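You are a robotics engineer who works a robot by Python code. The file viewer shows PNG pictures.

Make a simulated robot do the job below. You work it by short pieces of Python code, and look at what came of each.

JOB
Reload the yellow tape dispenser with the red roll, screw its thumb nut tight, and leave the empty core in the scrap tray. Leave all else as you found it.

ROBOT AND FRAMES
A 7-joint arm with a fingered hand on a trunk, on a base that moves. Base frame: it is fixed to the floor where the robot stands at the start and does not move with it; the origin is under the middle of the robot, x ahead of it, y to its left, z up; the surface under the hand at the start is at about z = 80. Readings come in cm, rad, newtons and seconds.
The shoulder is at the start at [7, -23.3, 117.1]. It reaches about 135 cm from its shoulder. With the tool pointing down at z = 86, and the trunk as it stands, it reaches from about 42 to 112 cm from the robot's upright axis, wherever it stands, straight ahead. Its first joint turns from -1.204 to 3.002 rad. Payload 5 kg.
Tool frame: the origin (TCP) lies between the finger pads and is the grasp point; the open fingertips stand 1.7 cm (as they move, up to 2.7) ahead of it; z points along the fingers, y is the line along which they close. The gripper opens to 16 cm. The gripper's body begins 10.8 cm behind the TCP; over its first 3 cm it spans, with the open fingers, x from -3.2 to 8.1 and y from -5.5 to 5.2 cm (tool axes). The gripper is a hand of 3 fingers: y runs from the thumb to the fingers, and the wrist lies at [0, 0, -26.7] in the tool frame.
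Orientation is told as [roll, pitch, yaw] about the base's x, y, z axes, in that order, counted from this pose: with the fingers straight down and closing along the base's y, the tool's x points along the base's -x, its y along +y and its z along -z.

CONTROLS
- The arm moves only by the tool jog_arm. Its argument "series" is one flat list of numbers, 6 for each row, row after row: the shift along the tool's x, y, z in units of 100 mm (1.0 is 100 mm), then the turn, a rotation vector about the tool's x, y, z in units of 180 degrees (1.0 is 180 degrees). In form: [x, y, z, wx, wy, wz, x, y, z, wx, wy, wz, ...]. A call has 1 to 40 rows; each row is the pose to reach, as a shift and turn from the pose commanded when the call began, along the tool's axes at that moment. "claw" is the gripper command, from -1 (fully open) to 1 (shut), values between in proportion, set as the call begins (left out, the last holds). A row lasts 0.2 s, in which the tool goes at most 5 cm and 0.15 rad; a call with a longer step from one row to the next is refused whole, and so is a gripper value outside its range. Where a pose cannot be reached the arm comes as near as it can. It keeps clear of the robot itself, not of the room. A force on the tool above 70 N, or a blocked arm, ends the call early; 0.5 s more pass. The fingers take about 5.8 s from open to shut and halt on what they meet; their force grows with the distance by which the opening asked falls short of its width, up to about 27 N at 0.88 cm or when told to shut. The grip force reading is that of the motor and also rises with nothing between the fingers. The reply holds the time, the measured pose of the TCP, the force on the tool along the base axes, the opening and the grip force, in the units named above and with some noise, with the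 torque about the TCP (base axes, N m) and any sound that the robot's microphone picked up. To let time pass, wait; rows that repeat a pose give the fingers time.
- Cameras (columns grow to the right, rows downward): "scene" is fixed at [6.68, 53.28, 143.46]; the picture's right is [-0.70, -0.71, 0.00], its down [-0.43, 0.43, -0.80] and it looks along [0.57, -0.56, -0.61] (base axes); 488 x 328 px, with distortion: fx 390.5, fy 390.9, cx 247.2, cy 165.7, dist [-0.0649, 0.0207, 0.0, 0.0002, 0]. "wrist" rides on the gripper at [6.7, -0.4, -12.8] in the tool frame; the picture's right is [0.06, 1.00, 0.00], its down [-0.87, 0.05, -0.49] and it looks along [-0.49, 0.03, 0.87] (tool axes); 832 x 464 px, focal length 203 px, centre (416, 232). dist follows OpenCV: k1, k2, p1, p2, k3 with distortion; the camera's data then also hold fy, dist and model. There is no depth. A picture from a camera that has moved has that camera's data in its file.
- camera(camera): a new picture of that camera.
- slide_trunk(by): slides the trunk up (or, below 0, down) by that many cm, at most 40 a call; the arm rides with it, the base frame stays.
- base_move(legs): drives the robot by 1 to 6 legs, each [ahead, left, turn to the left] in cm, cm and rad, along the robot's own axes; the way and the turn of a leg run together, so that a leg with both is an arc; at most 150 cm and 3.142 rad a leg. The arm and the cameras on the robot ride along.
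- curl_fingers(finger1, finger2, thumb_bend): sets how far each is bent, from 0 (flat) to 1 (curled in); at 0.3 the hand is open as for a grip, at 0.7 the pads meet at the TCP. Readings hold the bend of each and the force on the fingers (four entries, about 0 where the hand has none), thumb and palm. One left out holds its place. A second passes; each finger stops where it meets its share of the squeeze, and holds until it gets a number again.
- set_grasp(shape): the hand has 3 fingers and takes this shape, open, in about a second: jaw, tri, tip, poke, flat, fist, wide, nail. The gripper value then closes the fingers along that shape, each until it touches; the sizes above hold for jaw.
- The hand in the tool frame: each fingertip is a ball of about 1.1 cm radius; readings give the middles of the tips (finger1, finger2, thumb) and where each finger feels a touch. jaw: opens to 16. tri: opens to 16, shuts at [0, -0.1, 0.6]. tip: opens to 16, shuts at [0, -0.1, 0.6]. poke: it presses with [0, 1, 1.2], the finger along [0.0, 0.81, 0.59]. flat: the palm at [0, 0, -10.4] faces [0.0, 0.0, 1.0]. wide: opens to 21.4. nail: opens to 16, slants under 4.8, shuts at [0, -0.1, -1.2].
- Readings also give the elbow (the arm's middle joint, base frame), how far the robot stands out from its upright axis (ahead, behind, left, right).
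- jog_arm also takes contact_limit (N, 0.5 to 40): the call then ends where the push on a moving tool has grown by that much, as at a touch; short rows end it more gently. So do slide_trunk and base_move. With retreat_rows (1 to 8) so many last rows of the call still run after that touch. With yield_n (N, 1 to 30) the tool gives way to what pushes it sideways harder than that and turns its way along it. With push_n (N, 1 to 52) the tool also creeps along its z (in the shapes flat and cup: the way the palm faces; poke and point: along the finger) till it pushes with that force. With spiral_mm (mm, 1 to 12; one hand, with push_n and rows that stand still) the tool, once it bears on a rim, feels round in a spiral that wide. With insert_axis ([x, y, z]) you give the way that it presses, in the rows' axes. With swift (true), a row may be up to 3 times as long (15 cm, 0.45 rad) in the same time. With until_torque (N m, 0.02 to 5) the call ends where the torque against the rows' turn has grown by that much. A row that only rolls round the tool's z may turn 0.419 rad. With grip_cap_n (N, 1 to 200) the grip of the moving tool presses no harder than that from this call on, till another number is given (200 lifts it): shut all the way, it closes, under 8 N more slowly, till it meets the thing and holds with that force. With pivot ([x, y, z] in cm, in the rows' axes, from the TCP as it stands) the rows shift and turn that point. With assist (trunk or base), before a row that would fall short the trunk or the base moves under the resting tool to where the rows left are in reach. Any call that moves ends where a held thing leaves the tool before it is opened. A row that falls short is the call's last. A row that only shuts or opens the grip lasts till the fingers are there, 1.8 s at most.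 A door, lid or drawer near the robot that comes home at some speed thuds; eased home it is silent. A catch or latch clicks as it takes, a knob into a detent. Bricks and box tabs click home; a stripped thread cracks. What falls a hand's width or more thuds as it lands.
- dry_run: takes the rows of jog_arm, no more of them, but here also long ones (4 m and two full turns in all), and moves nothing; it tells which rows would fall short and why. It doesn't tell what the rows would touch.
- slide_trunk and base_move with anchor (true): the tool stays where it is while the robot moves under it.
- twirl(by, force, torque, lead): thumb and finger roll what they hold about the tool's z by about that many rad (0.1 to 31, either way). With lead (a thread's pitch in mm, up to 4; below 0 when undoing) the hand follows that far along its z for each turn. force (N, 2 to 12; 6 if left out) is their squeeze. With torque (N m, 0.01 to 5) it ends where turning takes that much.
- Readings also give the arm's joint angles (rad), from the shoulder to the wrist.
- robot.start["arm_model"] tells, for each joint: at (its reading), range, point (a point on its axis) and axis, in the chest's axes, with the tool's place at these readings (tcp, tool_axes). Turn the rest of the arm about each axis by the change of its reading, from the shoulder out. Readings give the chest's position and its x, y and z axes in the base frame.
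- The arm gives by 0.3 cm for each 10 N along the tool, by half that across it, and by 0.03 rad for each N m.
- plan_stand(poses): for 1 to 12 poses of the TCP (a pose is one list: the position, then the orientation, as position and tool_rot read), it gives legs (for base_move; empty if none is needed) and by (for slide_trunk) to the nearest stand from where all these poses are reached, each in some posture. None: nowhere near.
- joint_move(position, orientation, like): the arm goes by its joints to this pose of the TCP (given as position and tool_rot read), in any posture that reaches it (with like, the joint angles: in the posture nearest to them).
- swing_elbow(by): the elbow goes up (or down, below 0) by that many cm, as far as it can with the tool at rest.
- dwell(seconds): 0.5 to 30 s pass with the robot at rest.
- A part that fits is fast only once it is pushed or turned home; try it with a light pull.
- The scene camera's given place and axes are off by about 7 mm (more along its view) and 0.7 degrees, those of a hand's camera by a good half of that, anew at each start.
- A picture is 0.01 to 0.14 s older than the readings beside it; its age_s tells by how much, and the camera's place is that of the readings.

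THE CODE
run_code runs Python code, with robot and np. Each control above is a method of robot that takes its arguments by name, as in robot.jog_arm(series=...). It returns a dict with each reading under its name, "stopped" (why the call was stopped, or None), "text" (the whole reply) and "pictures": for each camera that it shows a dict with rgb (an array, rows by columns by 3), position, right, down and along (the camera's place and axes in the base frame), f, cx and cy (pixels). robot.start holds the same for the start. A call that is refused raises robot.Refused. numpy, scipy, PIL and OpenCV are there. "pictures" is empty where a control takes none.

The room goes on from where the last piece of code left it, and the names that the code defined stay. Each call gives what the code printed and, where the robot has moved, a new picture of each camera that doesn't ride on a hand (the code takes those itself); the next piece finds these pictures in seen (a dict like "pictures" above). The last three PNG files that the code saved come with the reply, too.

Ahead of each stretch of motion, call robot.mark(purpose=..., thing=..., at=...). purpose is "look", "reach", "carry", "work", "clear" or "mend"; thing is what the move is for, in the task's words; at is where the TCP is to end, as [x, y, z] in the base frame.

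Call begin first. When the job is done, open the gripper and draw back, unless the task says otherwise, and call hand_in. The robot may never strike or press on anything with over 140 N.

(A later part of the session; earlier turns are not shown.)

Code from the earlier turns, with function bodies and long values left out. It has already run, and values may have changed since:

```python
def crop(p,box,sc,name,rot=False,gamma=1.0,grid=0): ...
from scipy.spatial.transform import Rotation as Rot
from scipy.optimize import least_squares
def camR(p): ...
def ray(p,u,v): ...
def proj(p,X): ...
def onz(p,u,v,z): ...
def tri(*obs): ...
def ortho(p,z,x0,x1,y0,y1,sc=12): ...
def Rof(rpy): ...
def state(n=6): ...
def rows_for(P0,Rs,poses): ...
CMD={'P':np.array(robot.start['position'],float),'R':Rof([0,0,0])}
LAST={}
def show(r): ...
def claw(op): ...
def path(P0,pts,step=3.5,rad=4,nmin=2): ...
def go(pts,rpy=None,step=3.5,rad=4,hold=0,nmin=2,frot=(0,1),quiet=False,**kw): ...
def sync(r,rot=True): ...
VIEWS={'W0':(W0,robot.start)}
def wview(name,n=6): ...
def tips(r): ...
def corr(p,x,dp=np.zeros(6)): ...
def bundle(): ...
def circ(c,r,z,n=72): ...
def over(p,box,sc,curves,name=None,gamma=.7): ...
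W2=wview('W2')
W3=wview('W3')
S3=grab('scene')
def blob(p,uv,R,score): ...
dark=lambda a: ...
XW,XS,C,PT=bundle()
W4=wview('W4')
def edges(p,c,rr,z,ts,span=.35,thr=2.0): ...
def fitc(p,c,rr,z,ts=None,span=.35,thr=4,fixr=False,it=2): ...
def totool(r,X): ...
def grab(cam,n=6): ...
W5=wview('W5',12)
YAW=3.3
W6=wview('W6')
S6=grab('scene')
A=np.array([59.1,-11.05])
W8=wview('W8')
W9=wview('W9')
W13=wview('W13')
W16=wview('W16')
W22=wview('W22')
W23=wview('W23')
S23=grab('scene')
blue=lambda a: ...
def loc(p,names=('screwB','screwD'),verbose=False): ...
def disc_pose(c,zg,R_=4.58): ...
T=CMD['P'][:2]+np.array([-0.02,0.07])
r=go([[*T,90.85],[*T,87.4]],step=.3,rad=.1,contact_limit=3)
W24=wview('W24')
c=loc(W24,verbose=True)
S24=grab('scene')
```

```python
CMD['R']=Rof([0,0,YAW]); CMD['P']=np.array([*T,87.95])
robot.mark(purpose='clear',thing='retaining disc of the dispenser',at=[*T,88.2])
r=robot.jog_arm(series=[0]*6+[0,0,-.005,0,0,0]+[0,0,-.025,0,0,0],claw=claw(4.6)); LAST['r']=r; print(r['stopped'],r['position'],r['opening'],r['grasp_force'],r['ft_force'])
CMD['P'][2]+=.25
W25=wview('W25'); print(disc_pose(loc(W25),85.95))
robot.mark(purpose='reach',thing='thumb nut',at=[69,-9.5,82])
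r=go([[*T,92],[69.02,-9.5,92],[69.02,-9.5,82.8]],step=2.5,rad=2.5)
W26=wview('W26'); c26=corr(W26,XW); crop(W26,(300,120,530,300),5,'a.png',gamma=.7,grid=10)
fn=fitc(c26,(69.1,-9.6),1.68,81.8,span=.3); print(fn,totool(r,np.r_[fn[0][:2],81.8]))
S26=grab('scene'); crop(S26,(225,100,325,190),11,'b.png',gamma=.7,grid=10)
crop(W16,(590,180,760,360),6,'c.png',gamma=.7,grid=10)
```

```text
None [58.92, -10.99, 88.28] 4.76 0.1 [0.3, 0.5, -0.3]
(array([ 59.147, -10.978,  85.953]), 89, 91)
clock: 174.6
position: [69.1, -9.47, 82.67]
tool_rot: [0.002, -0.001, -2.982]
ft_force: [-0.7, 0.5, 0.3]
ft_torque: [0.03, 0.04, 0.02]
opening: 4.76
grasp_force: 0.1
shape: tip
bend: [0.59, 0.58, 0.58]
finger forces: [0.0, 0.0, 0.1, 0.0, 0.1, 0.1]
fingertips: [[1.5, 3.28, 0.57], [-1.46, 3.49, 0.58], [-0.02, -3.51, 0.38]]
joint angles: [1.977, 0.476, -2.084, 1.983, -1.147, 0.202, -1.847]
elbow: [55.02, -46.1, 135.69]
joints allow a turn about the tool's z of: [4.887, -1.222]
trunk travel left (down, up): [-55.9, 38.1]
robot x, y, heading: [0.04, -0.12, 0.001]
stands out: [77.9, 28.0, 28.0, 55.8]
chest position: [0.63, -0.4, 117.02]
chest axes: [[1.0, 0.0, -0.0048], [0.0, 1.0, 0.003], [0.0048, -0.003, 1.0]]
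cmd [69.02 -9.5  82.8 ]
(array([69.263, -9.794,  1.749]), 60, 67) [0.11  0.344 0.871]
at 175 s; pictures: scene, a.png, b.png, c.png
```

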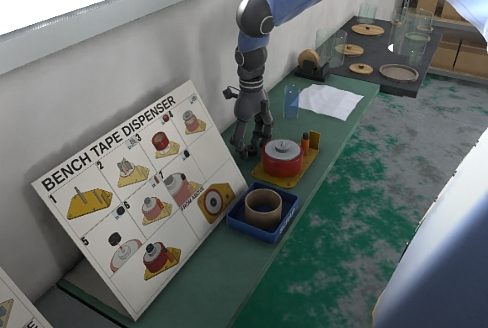

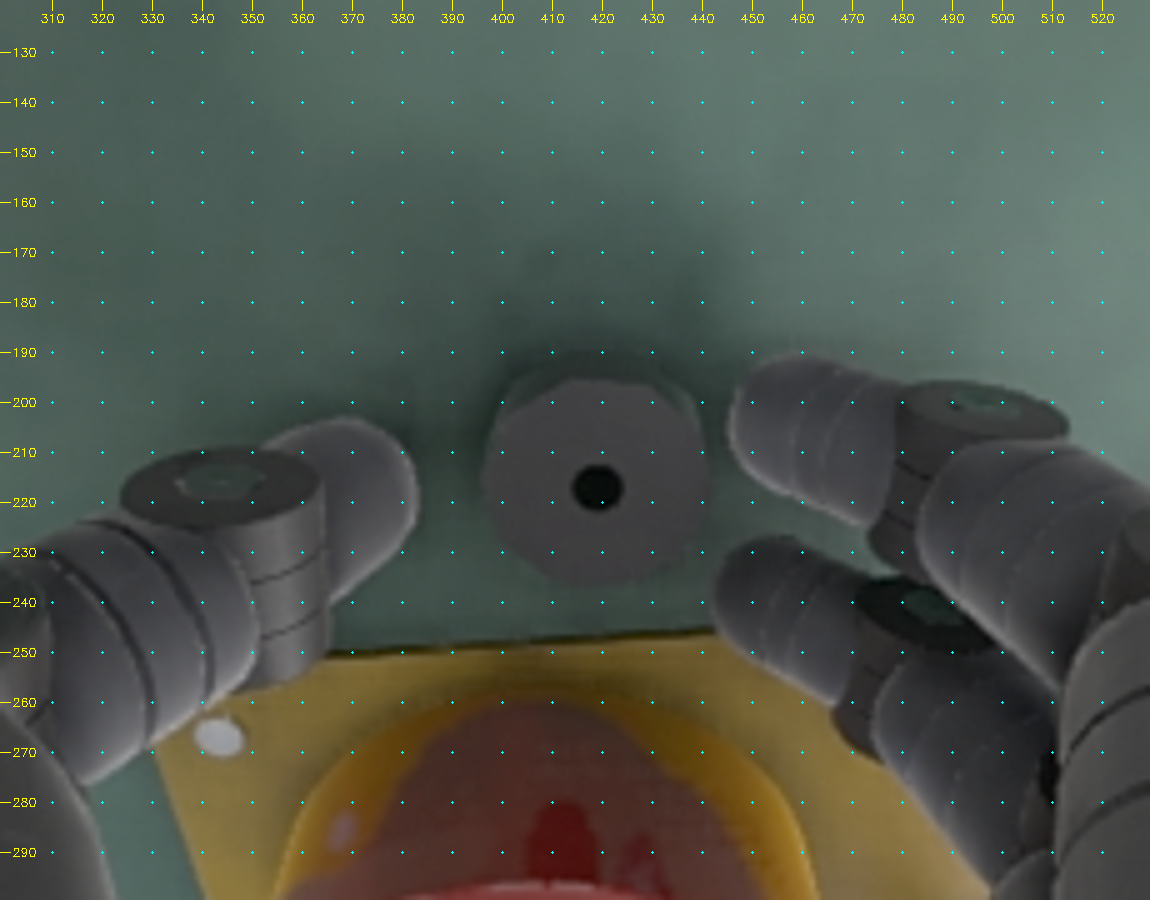

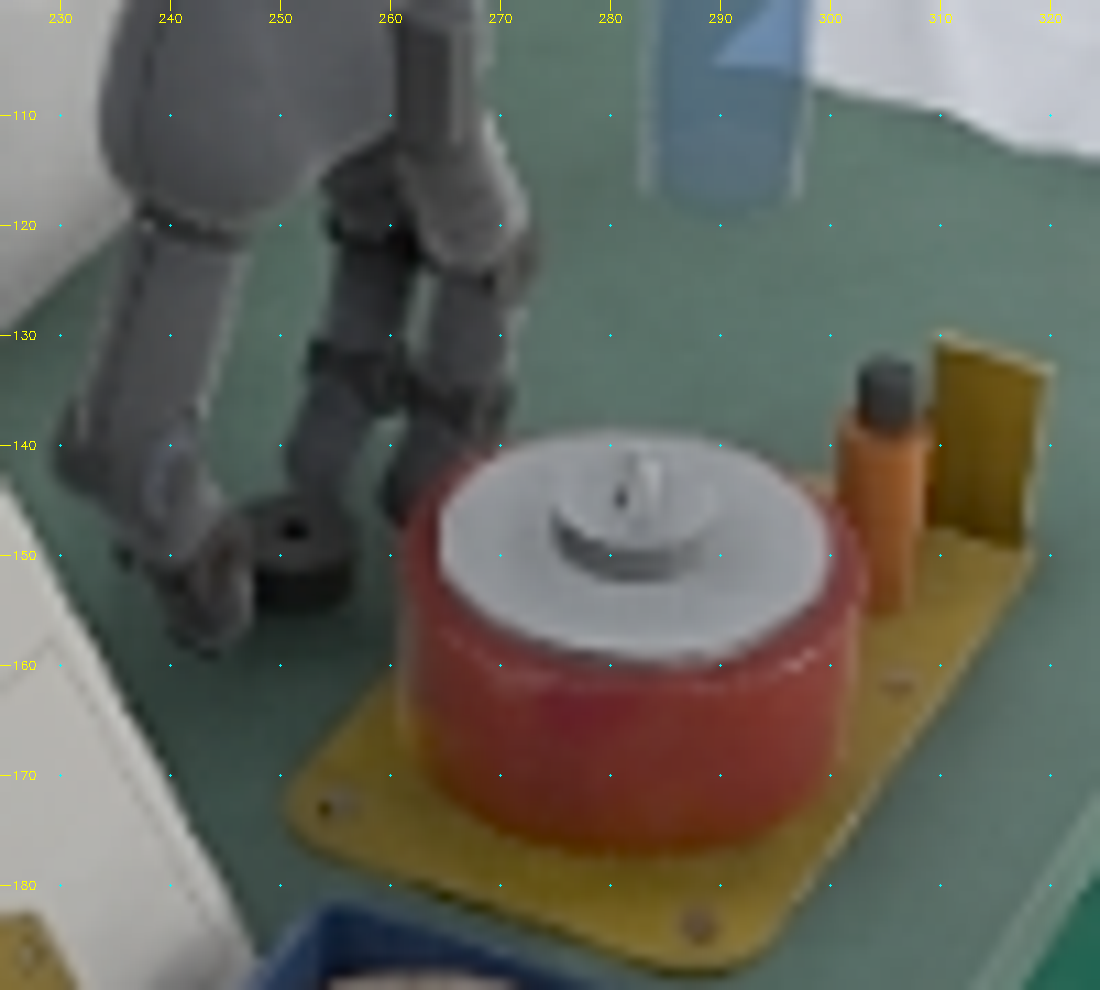

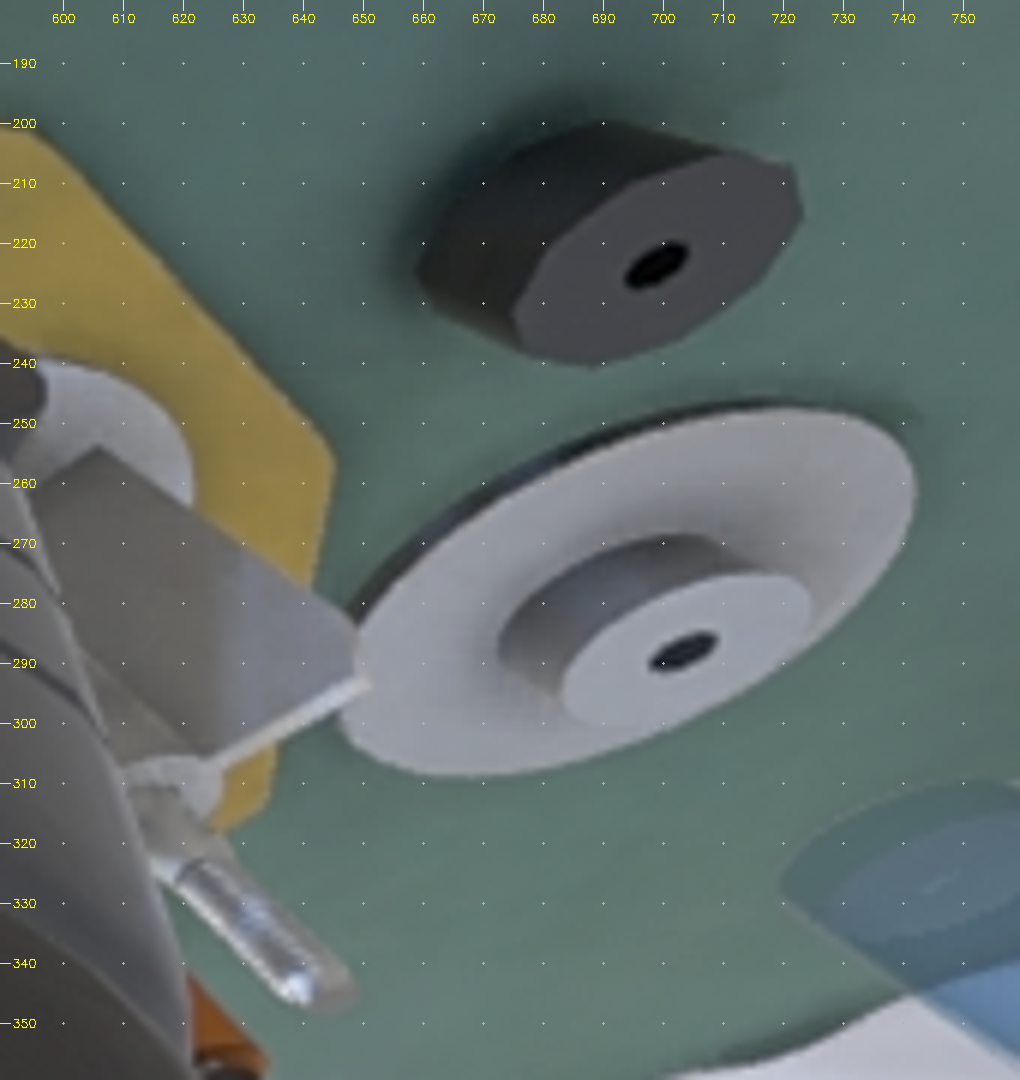

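```python
d=CMD['R']@np.array([0.05,0.33,0]); TN=CMD['P'][:2]+d[:2]
r=go([[*TN,82.05]],step=.25,contact_limit=2.5,quiet=True); print(r['stopped'],r['position'],r['ft_force'],r['finger forces'])
if r['stopped']: CMD['R']=Rof([0,0,YAW]); CMD['P']=np.array([*TN,r['position'][2]+.05])
r=robot.jog_arm(series=[0]*18,claw=1,grip_cap_n=12); show(r); R_N2=r
W27=wview('W27'); crop(W27,(350,170,480,270),7,'c.png',gamma=.6,grid=10)
assert 2.2<r['opening']<2.9 and r['grasp_force']>8
print(blob(W27,(414,223.5),8,dark),blob(W5,(413.1,224.8),8,dark),blob(W6,(414,225),8,dark))
robot.mark(purpose='carry',thing='thumb nut',at=[59.1,-11.1,89.6])
r=go([[*TN,92.5],[59.12,-11.15,92.5],[59.12,-11.15,90.8]],step=2,rad=2,hold=1)
W28=wview('W28'); c28=loc(W28,verbose=True)
crop(W28,(330,125,530,285),6,'a.png',gamma=.7,grid=10)
S28=grab('scene'); crop(S28,(250,105,325,180),12,'b.png',gamma=.7,grid=10)
print(blob(W28,(414,223.5),8,dark))
```

```text
None [69.09, -9.75, 81.9] [-0.2, -0.2, -1.3] [0.0, 0.1, 0.1, 0.0, 0.0, 0.0]
clock: 178.3
position: [69.08, -9.73, 81.91]
tool_rot: [0.002, 0.0, -2.982]
ft_force: [0.5, 0.2, -0.5]
mean force: [-0.02, 0.05, 0.25]
ft_torque: [-0.02, 0.02, -0.01]
opening: 2.7
grasp_force: 8.6
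shape: tip
bend: [0.64, 0.65, 0.63]
finger forces: [2.8, 2.7, 0.0, 0.1, 6.3, 0.0]
fingertips: [[1.54, 2.31, 0.52], [-1.46, 1.99, 0.61], [-0.03, -2.69, 0.47]]
touch: [[1.01, 1.63, 0.59], [-1.02, 1.3, 0.64], [-0.01, -1.57, 0.52]]
joint angles: [1.969, 0.482, -2.089, 1.979, -1.143, 0.19, -1.854]
elbow: [55.15, -46.33, 135.01]
joints allow a turn about the tool's z of: [4.887, -1.222]
trunk travel left (down, up): [-55.9, 38.1]
robot x, y, heading: [0.04, -0.12, 0.001]
stands out: [78.0, 28.0, 28.0, 56.1]
chest position: [0.62, -0.42, 117.02]
chest axes: [[1.0, 0.0, -0.0047], [0.0, 1.0, 0.0031], [0.0047, -0.0031, 1.0]]
(414.7567513383641, 221.9751310171567) (413.1104956268221, 224.84029154518947) (414.36473087818706, 225.12647544853638)
clock: 181.6
position: [59.06, -11.34, 90.86]
tool_rot: [0.002, 0.0, -2.982]
ft_force: [0.0, 0.5, -0.6]
ft_torque: [0.02, 0.04, 0.0]
opening: 2.65
grasp_force: 8.5
shape: tip
bend: [0.64, 0.65, 0.63]
finger forces: [3.3, 2.6, 0.1, 0.0, 6.4, 0.0]
fingertips: [[1.54, 2.31, 0.52], [-1.46, 1.99, 0.61], [-0.03, -2.69, 0.47]]
touch: [[1.06, 1.65, 0.61], [-1.0, 1.28, 0.66], [-0.06, -1.68, 0.52]]
joint angles: [2.115, 0.567, -2.009, 2.234, -1.197, 0.276, -1.684]
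elbow: [49.6, -50.74, 141.2]
joints allow a turn about the tool's z of: [4.712, -1.222]
trunk travel left (down, up): [-55.9, 38.1]
robot x, y, heading: [0.04, -0.12, 0.001]
stands out: [67.9, 28.0, 28.0, 60.3]
chest position: [0.44, -0.4, 116.82]
chest axes: [[1.0, -0.0001, -0.0041], [0.0001, 1.0, 0.0033], [0.0041, -0.0033, 1.0]]
cmd [ 59.12 -11.15  90.8 ]
  loc [[353.5, 144.4], [506.2, 176.7]] [ 0.001  0.105 -0.181  0.001] 0.32
(414.768164313222, 221.68883183568676)
at 182 s; pictures: scene, c.png, a.png, b.png
```

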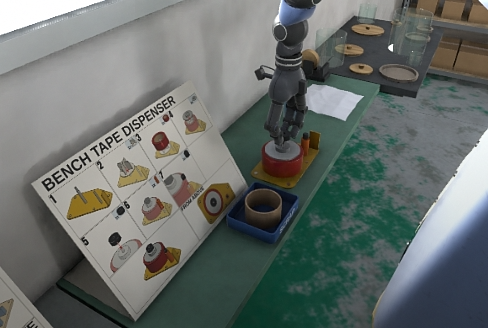

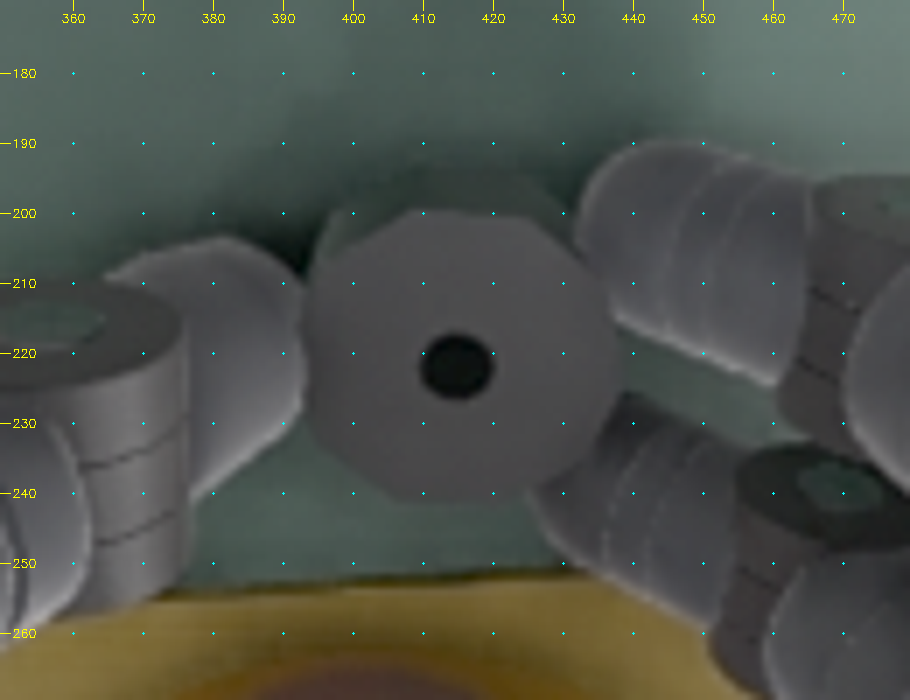

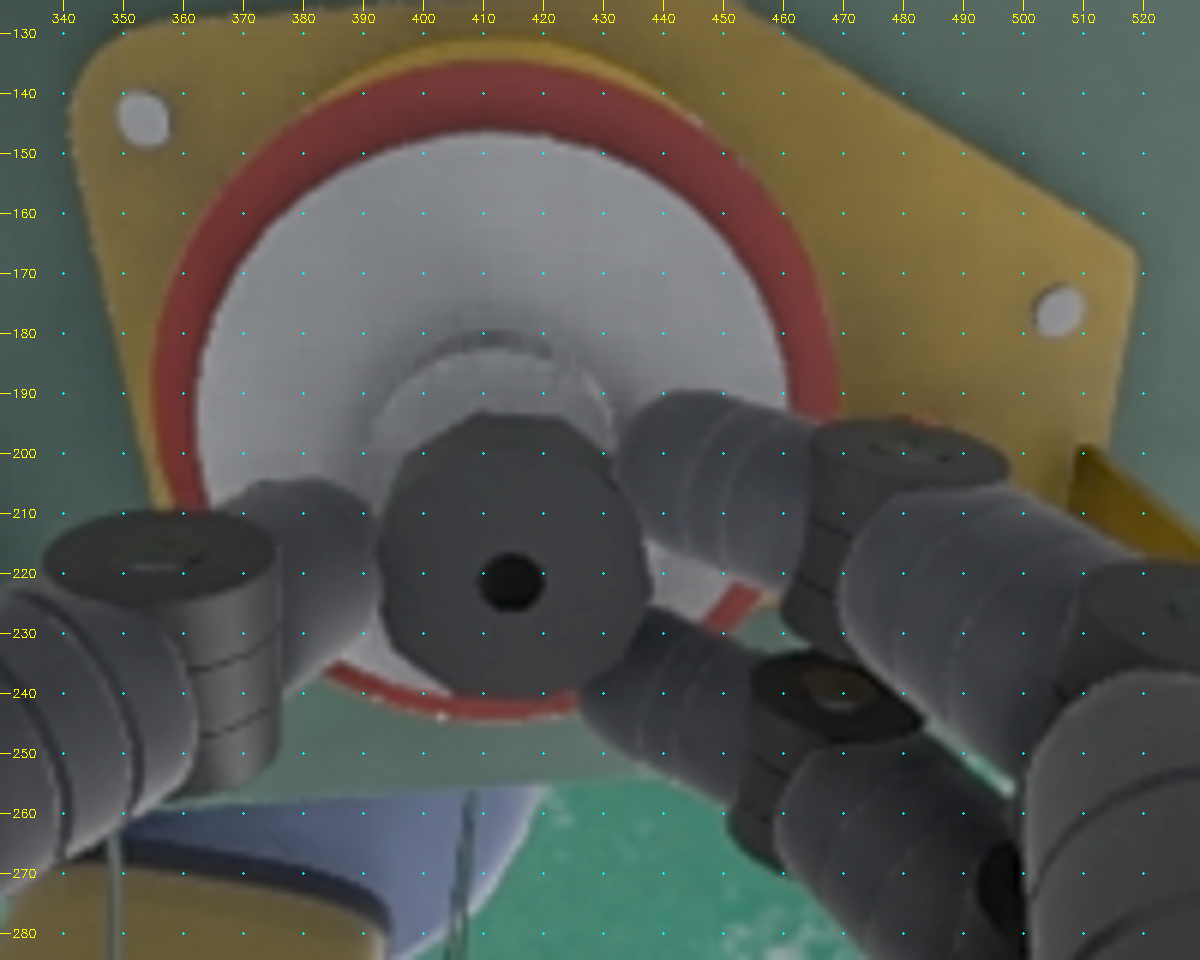

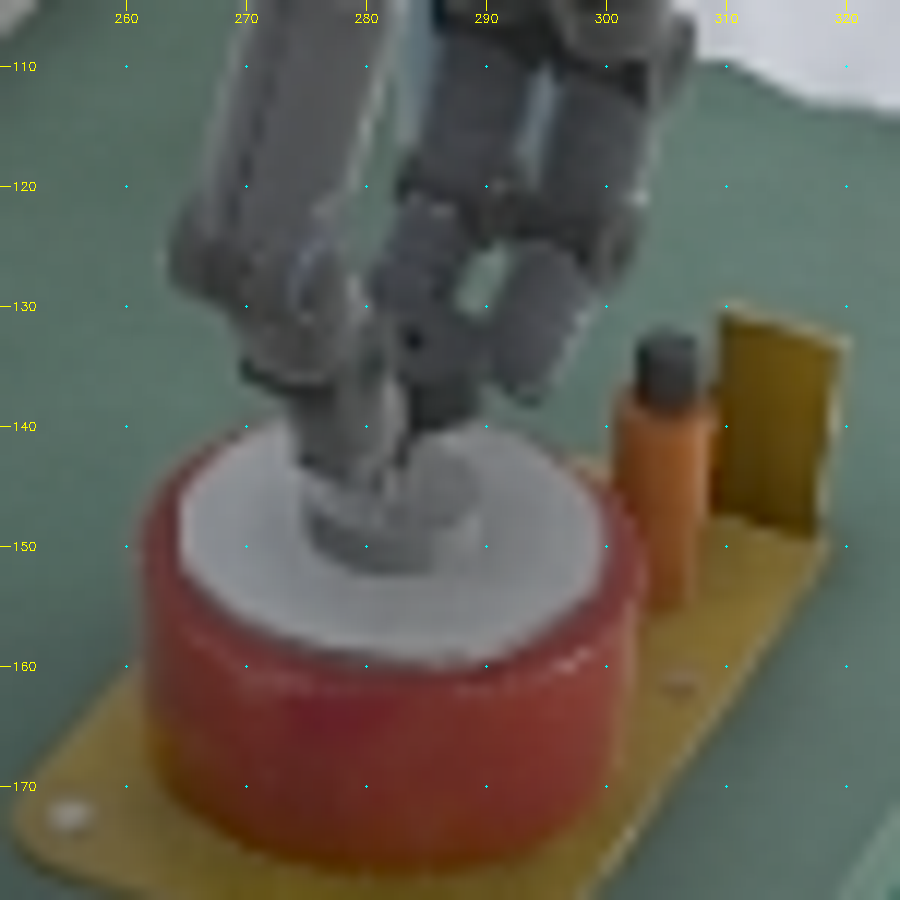

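```python
def fitdec(c,uv,zg,Rn=None):
    X0=onz(c,*uv,zg); o=c['position']; a0=np.arctan2(*(X0-o)[1::-1])
    e=edges(c,X0,1.74,zg,a0+np.linspace(-1.75,1.75,140),span=.2,thr=2.5); X=np.array([onz(c,u,v,zg) for u,v in e])[:,:2]
    def res(x):
        d=X-x[:2]; a=(np.arctan2(d[:,1],d[:,0])-x[3]+np.pi/10)%(np.pi/5)-np.pi/10
        return np.r_[np.hypot(*d.T)*np.cos(a)-x[2],(x[:2]-X0[:2])*3]
    s=min((least_squares(res,[*X0[:2],1.7,a],loss='cauchy',f_scale=.025) for a in np.linspace(0,.628,7)),key=lambda s:s.cost)
    k=1 if Rn is None else Rn/s.x[2]
    return o+(X0-o)*k,round(s.x[2],3),round(np.degrees(s.x[3])%36,1),int((abs(s.fun)<.04).sum())
c=loc(W3); print('W3',fitdec(c,(413.7,224.7),89.08))
c=loc(W2,('screwA','screwC')); print('W2',fitdec(c,(415.8,225.8),88.96),disc_pose(c,85.95))
c=loc(W4,('screwA','screwB')); print('W4',fitdec(c,blob(W4,(413.3,225.2),8,dark),89.42),disc_pose(c,85.95))
c=loc(W5,('screwA','screwB')); print('W5',fitdec(c,(413.11,224.84),90.0),disc_pose(c,85.95),c['position'])
c=corr(W27,XW); print('W27',fitdec(c,(414.76,221.97),81.8),c['position'])
for zg in (90.4,90.55,90.7): print('W28',fitdec(c28,(414.77,221.69),zg),disc_pose(c28,85.95),c28['position'])
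print('scene+wrist',tri((c28,414.77,221.69),(corr(S28,XS),283.8,132.8)),tri((loc(W3),413.7,224.7),(corr(S3,XS),282.85,138.14)))
```

```text
W3 (array([ 59.111, -11.024,  89.08 ]), np.float64(1.7), np.float64(32.9), 122)
W2 (array([ 59.073, -11.065,  88.96 ]), np.float64(1.716), np.float64(34.3), 140) (array([ 59.012, -11.049,  86.114]), 86, 93)
W4 (array([ 59.009, -11.136,  89.42 ]), np.float64(1.718), np.float64(17.4), 131) (array([ 59.078, -11.027,  86.115]), 81, 86)
W5 (array([ 59.039, -11.151,  90.   ]), np.float64(1.723), np.float64(18.3), 132) (array([ 59.05 , -11.024,  86.076]), 74, 80) [ 62.128  -4.941 103.263]
W27 (array([69.305, -9.989, 81.8  ]), np.float64(1.703), np.float64(8.7), 101) [75.826 -8.396 95.152]
W28 (array([ 59.105, -11.225,  90.4  ]), np.float64(1.717), np.float64(8.5), 118) (array([ 59.165, -10.969,  86.015]), 84, 90) [ 65.706  -9.601 104.001]
W28 (array([ 59.178, -11.207,  90.55 ]), np.float64(1.696), np.float64(8.3), 108) (array([ 59.165, -10.969,  86.015]), 84, 90) [ 65.706  -9.601 104.001]
W28 (array([ 59.251, -11.189,  90.7  ]), np.float64(1.676), np.float64(8.2), 105) (array([ 59.165, -10.969,  86.015]), 84, 90) [ 65.706  -9.601 104.001]
scene+wrist (array([ 59.14 , -11.269,  90.603]), [0.09, 0.09]) (array([ 59.109, -11.053,  89.134]), [0.04, 0.04])
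at 182 s; pictures: none, as the robot has not moved
```

```python
def nutpose(p,dzc=13.44):
    c=loc(p); uv=blob(p,(414.7,222),8,dark); return onz(c,*uv,c['position'][2]-dzc),uv
GO=np.array([59.1,-11.035])
T=CMD['P'][:2]+np.array([-0.06,0.19])
r=go([[*T,90.6]],step=.3,quiet=True)
W29=wview('W29'); X,uv=nutpose(W29); print(r['position'],X,uv)
T=T+np.clip(GO-X[:2],-.2,.2)*.8
r=go([[*T,90.5],[*T,89.2]],step=.15,rad=.05,contact_limit=3)
W30=wview('W30'); print(nutpose(W30))
crop(W30,(330,125,530,285),6,'a.png',gamma=.7,grid=10)
S30=grab('scene'); crop(S30,(250,105,325,180),12,'b.png',gamma=.7,grid=10)
```

```text
[58.99, -11.04, 90.67] [ 59.169 -10.962  90.334] (414.7574840661817, 221.68331938453616)
clock: 184.3
position: [58.9, -11.08, 89.8]
tool_rot: [0.002, -0.001, -2.982]
ft_force: [-2.0, 1.0, -0.8]
ft_torque: [-0.04, -0.02, -0.01]
opening: 2.63
grasp_force: 9.4
shape: tip
bend: [0.64, 0.65, 0.63]
finger forces: [3.6, 3.4, 0.0, 0.0, 8.2, 0.0]
fingertips: [[1.47, 2.18, 0.64], [-1.46, 1.99, 0.61], [-0.03, -2.69, 0.47]]
touch: [[0.95, 1.51, 0.58], [-0.99, 1.32, 0.56], [-0.09, -1.69, 0.47]]
joint angles: [2.098, 0.562, -2.014, 2.236, -1.192, 0.255, -1.679]
elbow: [50.4, -50.28, 140.46]
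joints allow a turn about the tool's z of: [4.712, -1.222]
trunk travel left (down, up): [-55.9, 38.1]
robot x, y, heading: [0.04, -0.12, 0.001]
stands out: [67.9, 28.0, 28.0, 60.1]
chest position: [0.44, -0.39, 116.82]
chest axes: [[1.0, 0.0001, -0.0041], [-0.0001, 1.0, 0.0033], [0.0041, -0.0033, 1.0]]
stopped in row 9: the force on the tool changed by as much as was asked; the commanded pose now lies on the row's line, as far along as the tool got
cmd [ 58.9  -11.08  89.8 ]
(array([ 59.065, -11.051,  89.446]), (414.5329473393989, 222.18589743589743))
at 184 s; pictures: scene, a.png, b.png
```

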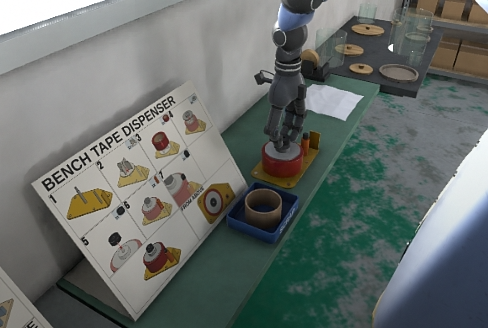

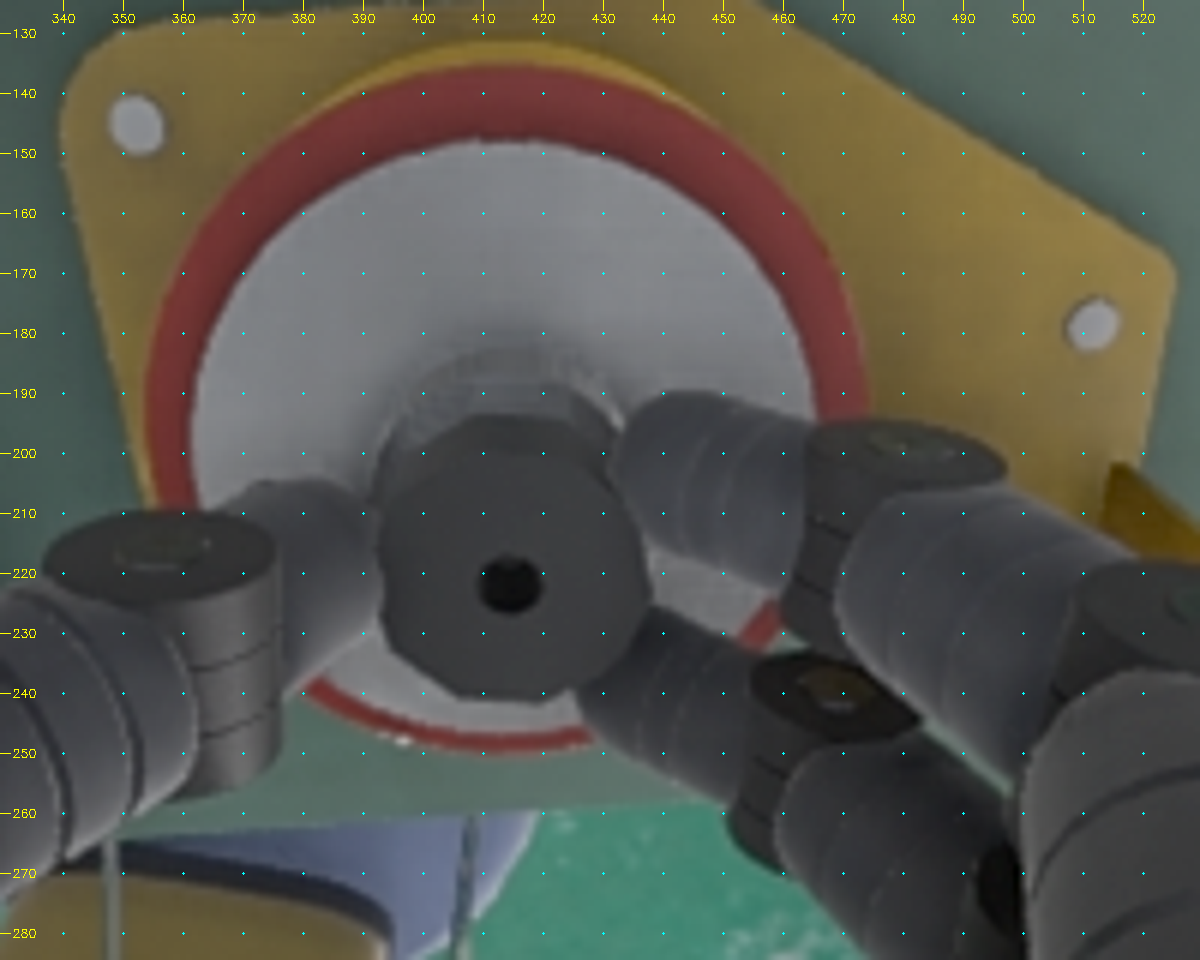

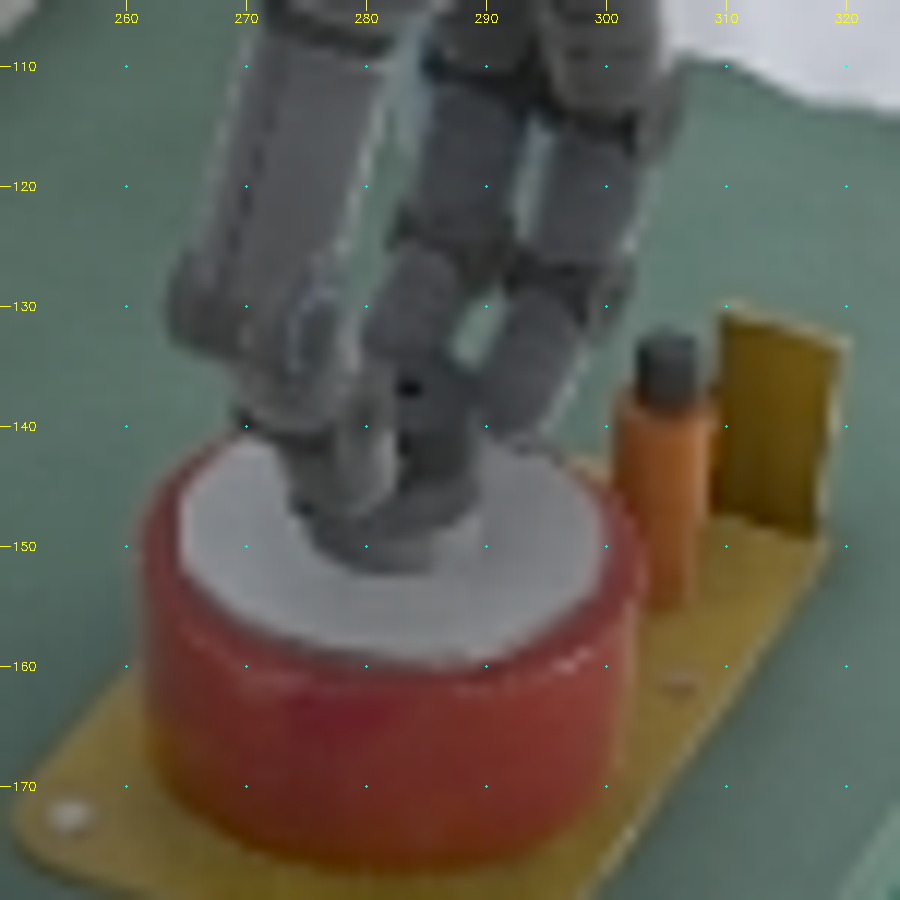

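```python
robot.mark(purpose='work',thing='thumb nut',at=[59.0,-11.1,89.2])
r=robot.twirl(by=6.283,force=8,lead=1.25,torque=0.2); show(r); print(r['stopped'])
def nutz(p):
    c=corr(p,XW); uv=blob(p,(414.5,223),9,dark); D,n,m=disc_pose(c,85.95)
    X=fitdec(c,uv,c['position'][2]-13.35,1.70)
    o,dd=ray(c,*uv); ax=D[:2]+[-.04,-.055]; t=((ax-o[:2])@dd[:2])/(dd[:2]@dd[:2])
    print('uv',np.round(uv,1),'disc',D,n,'nut by size',X[0]-D,X[2:],'by axis',o+t*dd-D)
W31=wview('W31')
for p in (W3,W30,W31): nutz(p)
crop(W31,(330,125,530,285),6,'a.png',gamma=.7,grid=10)
S31=grab('scene'); crop(S31,(250,105,325,180),12,'b.png',gamma=.7,grid=10)
print(blob(S30,(283.3,136.8),2.8,dark),blob(S31,(283,137),2.8,dark))
```

```text
clock: 200.4
position: [59.06, -11.06, 89.69]
tool_rot: [0.0, 0.005, 0.155]
ft_force: [-0.8, -0.7, -0.1]
mean force: [0.03, 0.18, -0.5]
ft_torque: [-0.01, 0.01, 0.0]
opening: 3.66
grasp_force: 0.0
shape: tip
bend: [0.61, 0.61, 0.61]
finger forces: [0.0, 0.1, 0.0, 0.0, 0.0, 0.0]
fingertips: [[1.48, 2.87, 0.68], [-1.5, 2.79, 0.57], [-0.03, -3.01, 0.52]]
joint angles: [1.854, 0.62, -1.705, 2.218, -1.461, 0.202, 1.438]
elbow: [53.27, -52.9, 129.85]
trunk travel left (down, up): [-55.9, 38.1]
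robot x, y, heading: [0.04, -0.12, 0.001]
stands out: [63.7, 28.0, 28.0, 61.7]
chest position: [0.51, -0.43, 116.91]
chest axes: [[1.0, 0.0, -0.0043], [0.0, 1.0, 0.0035], [0.0043, -0.0035, 1.0]]
fingers rolled: 6.283
strokes: 3
None
uv [413.8 225.4] disc [ 59.086 -11.013  85.929] 82 nut by size [-0.067 -0.001  3.116] (np.float64(33.2), 122) by axis [-0.043 -0.     3.162]
uv [414.5 222.2] disc [ 59.127 -11.035  86.083] 94 nut by size [-0.099 -0.071  3.446] (np.float64(7.9), 121) by axis [-0.039 -0.057  3.567]
uv [413.4 223.8] disc [ 59.044 -11.049  86.031] 91 nut by size [ 0.054 -0.036  3.261] (np.float64(8.8), 138) by axis [-0.04  -0.056  3.451]
(283.78090366581415, 136.53410059676042) (283.4568084160616, 137.40183730923098)
at 200 s; pictures: scene, a.png, b.png
```

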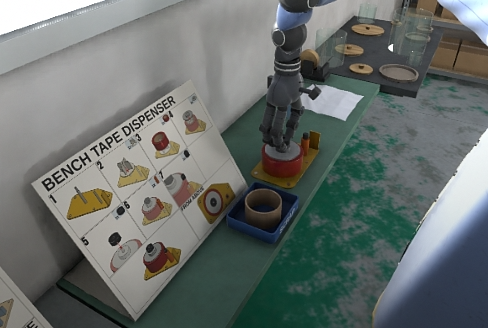

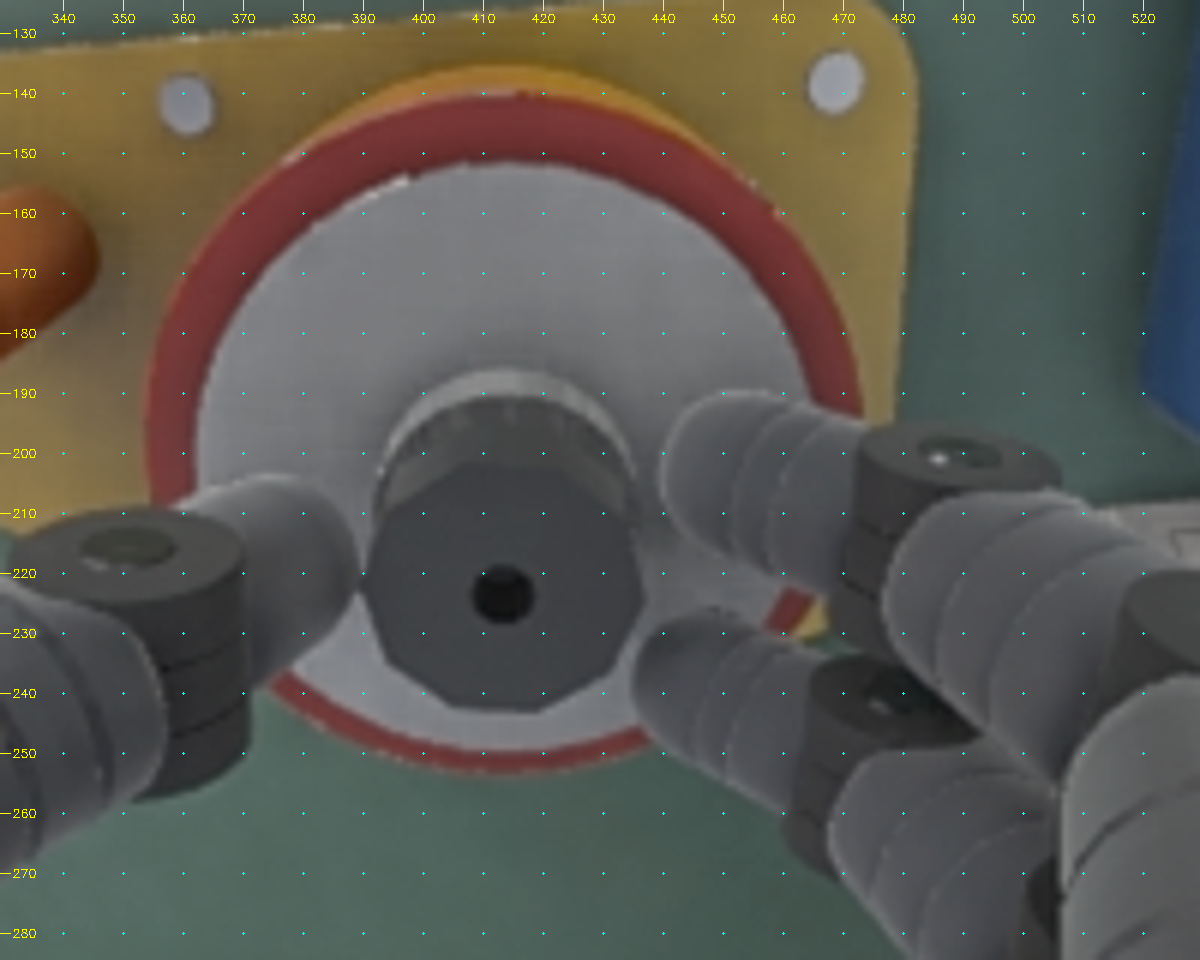

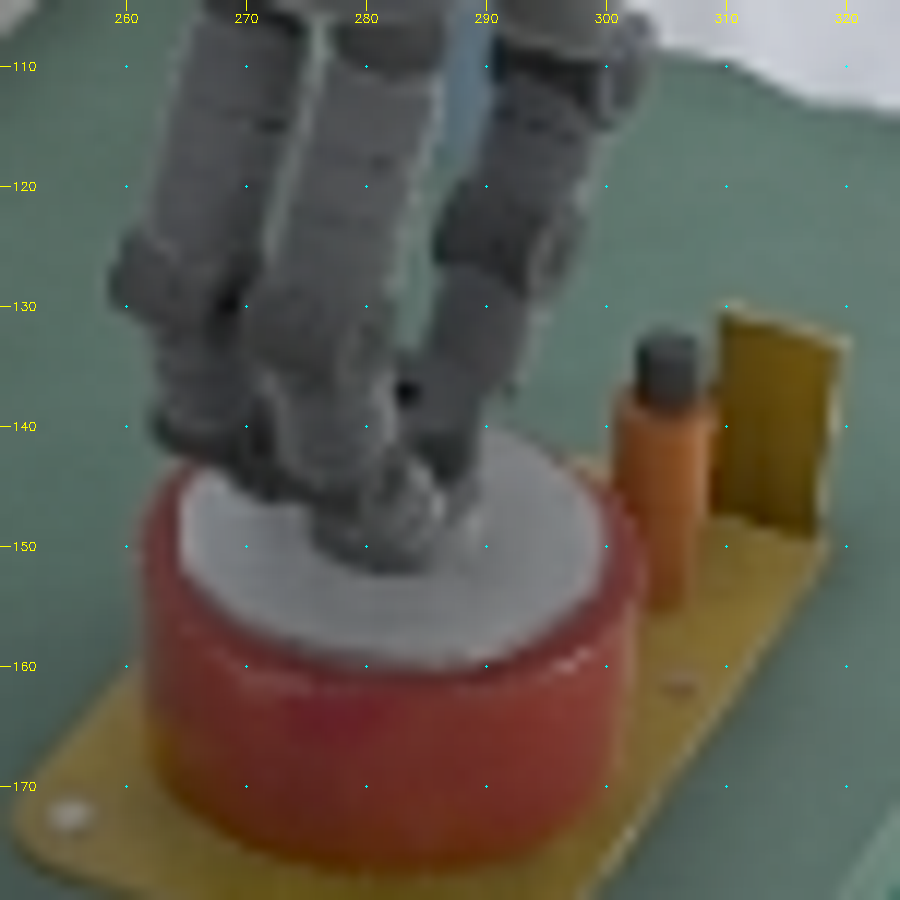

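```python
r=robot.twirl(by=31,force=10,lead=1.25,torque=0.35); show(r); print(r['stopped'])
W32=wview('W32')
for p in (W2,W32): nutz(p)
crop(W32,(330,125,530,285),6,'a.png',gamma=.7,grid=10)
S32=grab('scene'); crop(S32,(250,105,325,180),12,'b.png',gamma=.7,grid=10)
print(blob(S32,(283,138),2.8,dark))
```

```text
clock: 260.6
position: [59.05, -11.26, 89.12]
tool_rot: [0.002, 0.006, -1.071]
ft_force: [-0.8, -0.7, 1.1]
mean force: [-0.4, 0.0, -0.78]
ft_torque: [0.01, 0.02, 0.04]
opening: 3.53
grasp_force: 0.0
shape: tip
bend: [0.61, 0.61, 0.61]
finger forces: [0.0, 0.1, 0.0, 0.0, 0.1, 0.0]
fingertips: [[1.49, 2.8, 0.6], [-1.5, 2.79, 0.57], [0.03, -3.04, 0.46]]
joint angles: [1.84, 0.628, -1.7, 2.222, -1.461, 0.188, 2.662]
elbow: [53.13, -53.3, 129.25]
trunk travel left (down, up): [-56.0, 38.0]
robot x, y, heading: [0.04, -0.12, 0.001]
stands out: [67.1, 28.0, 28.0, 62.0]
chest position: [0.51, -0.43, 116.9]
chest axes: [[1.0, 0.0, -0.0043], [0.0, 1.0, 0.0035], [0.0043, -0.0035, 1.0]]
fingers rolled: 20.071
strokes: 7
None
uv [416.1 228. ] disc [ 59.03  -11.04   86.203] 86 nut by size [0.191 0.012 2.956] (np.float64(34.4), 141) by axis [-0.044 -0.009  3.396]
uv [414.7 225. ] disc [ 59.232 -11.005  85.947] 90 nut by size [ 0.036 -0.225  2.973] (np.float64(19.1), 115) by axis [-0.064 -0.07   3.333]
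(282.9304215337735, 138.5243778567801)
at 261 s; pictures: scene, a.png, b.png
```

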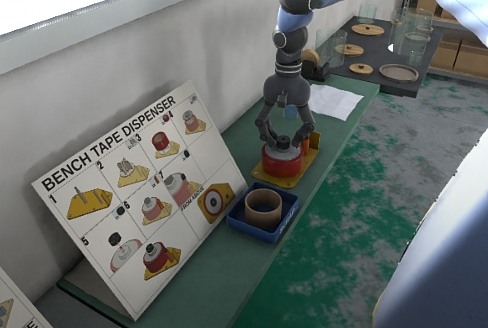

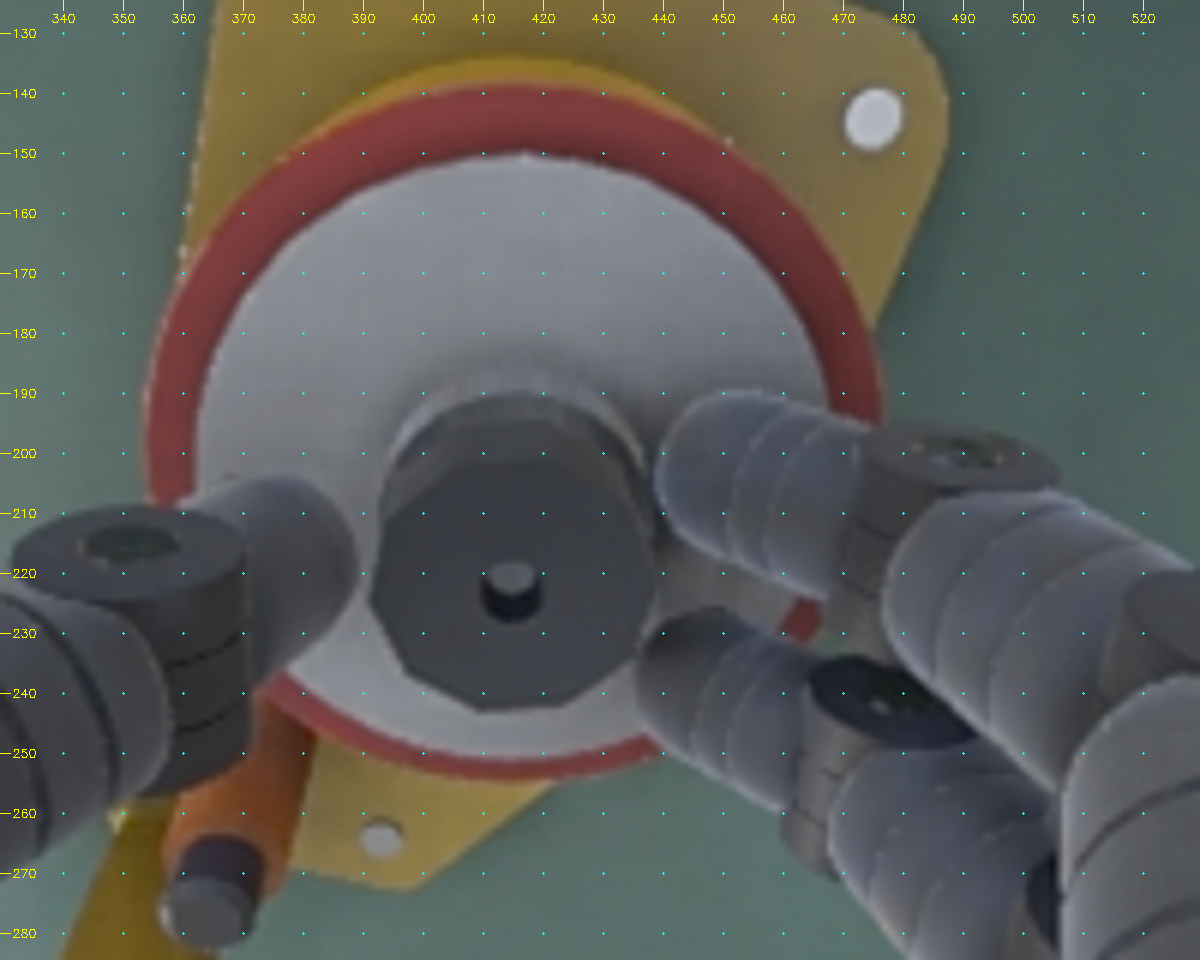

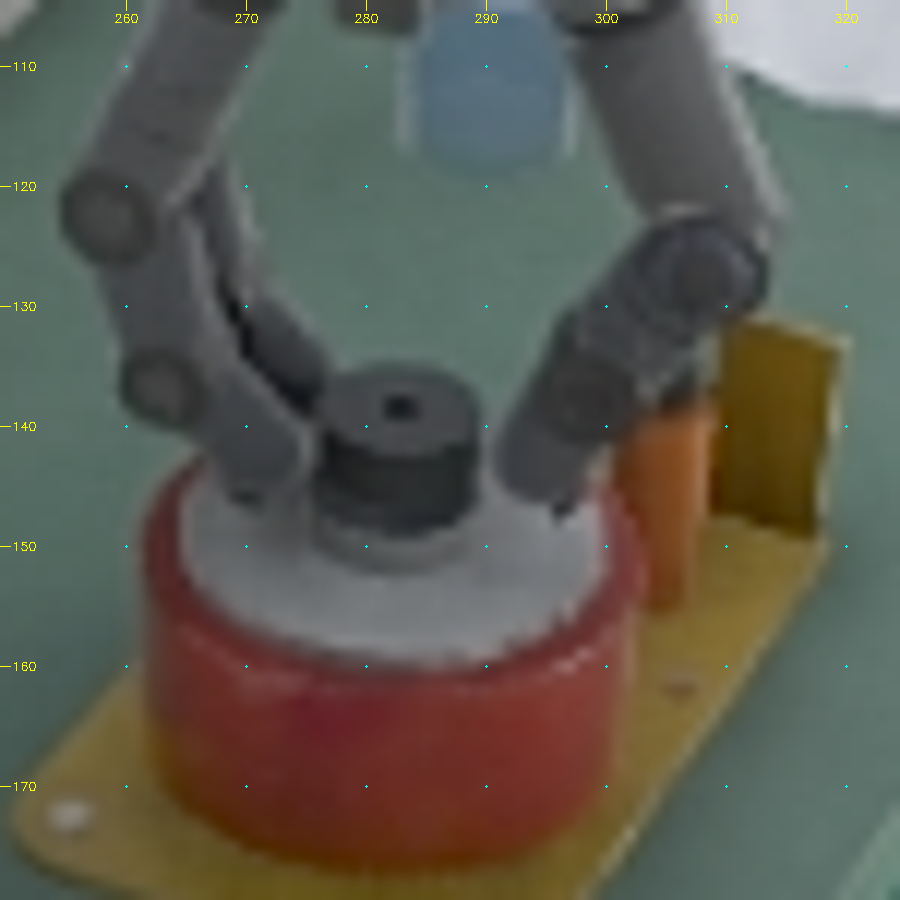

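```python
r=robot.twirl(by=2.0,force=10,lead=1.25,torque=0.35); show(r); print(r['stopped'])
W33=wview('W33'); nutz(W33)
crop(W33,(330,125,530,285),6,'a.png',gamma=.7,grid=10)
S33=grab('scene'); crop(S33,(250,105,325,180),12,'b.png',gamma=.7,grid=10)
print(blob(S33,(283,138),2.8,dark))
```

```text
clock: 282.0
position: [58.71, -10.45, 89.1]
tool_rot: [0.0, 0.007, -1.129]
ft_force: [0.0, -0.8, -0.6]
mean force: [1.01, 1.37, -0.09]
ft_torque: [-0.01, 0.01, 0.02]
opening: 3.4
grasp_force: 0.0
shape: tip
bend: [0.63, 0.61, 0.61]
finger forces: [0.1, 0.1, 0.1, 0.0, 0.0, 0.0]
fingertips: [[1.48, 2.37, 0.5], [-1.48, 2.89, 0.67], [-0.03, -2.8, 0.4]]
joint angles: [1.836, 0.614, -1.695, 2.224, -1.459, 0.19, 2.733]
elbow: [53.53, -52.85, 129.15]
trunk travel left (down, up): [-56.0, 38.0]
robot x, y, heading: [0.04, -0.12, 0.001]
stands out: [66.9, 28.0, 28.0, 61.3]
chest position: [0.51, -0.42, 116.88]
chest axes: [[1.0, 0.0, -0.0043], [0.0001, 1.0, 0.0034], [0.0043, -0.0034, 1.0]]
fingers rolled: 2.007
strokes: 3
None
uv [413.8 214.5] disc [ 59.09  -10.92   86.005] 91 nut by size [-0.538  0.942  2.201] (np.float64(29.0), 34) by axis [ 0.    -0.033 -0.296]
(282.9446033810143, 138.52353706111833)
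at 282 s; pictures: scene, a.png, b.png
```

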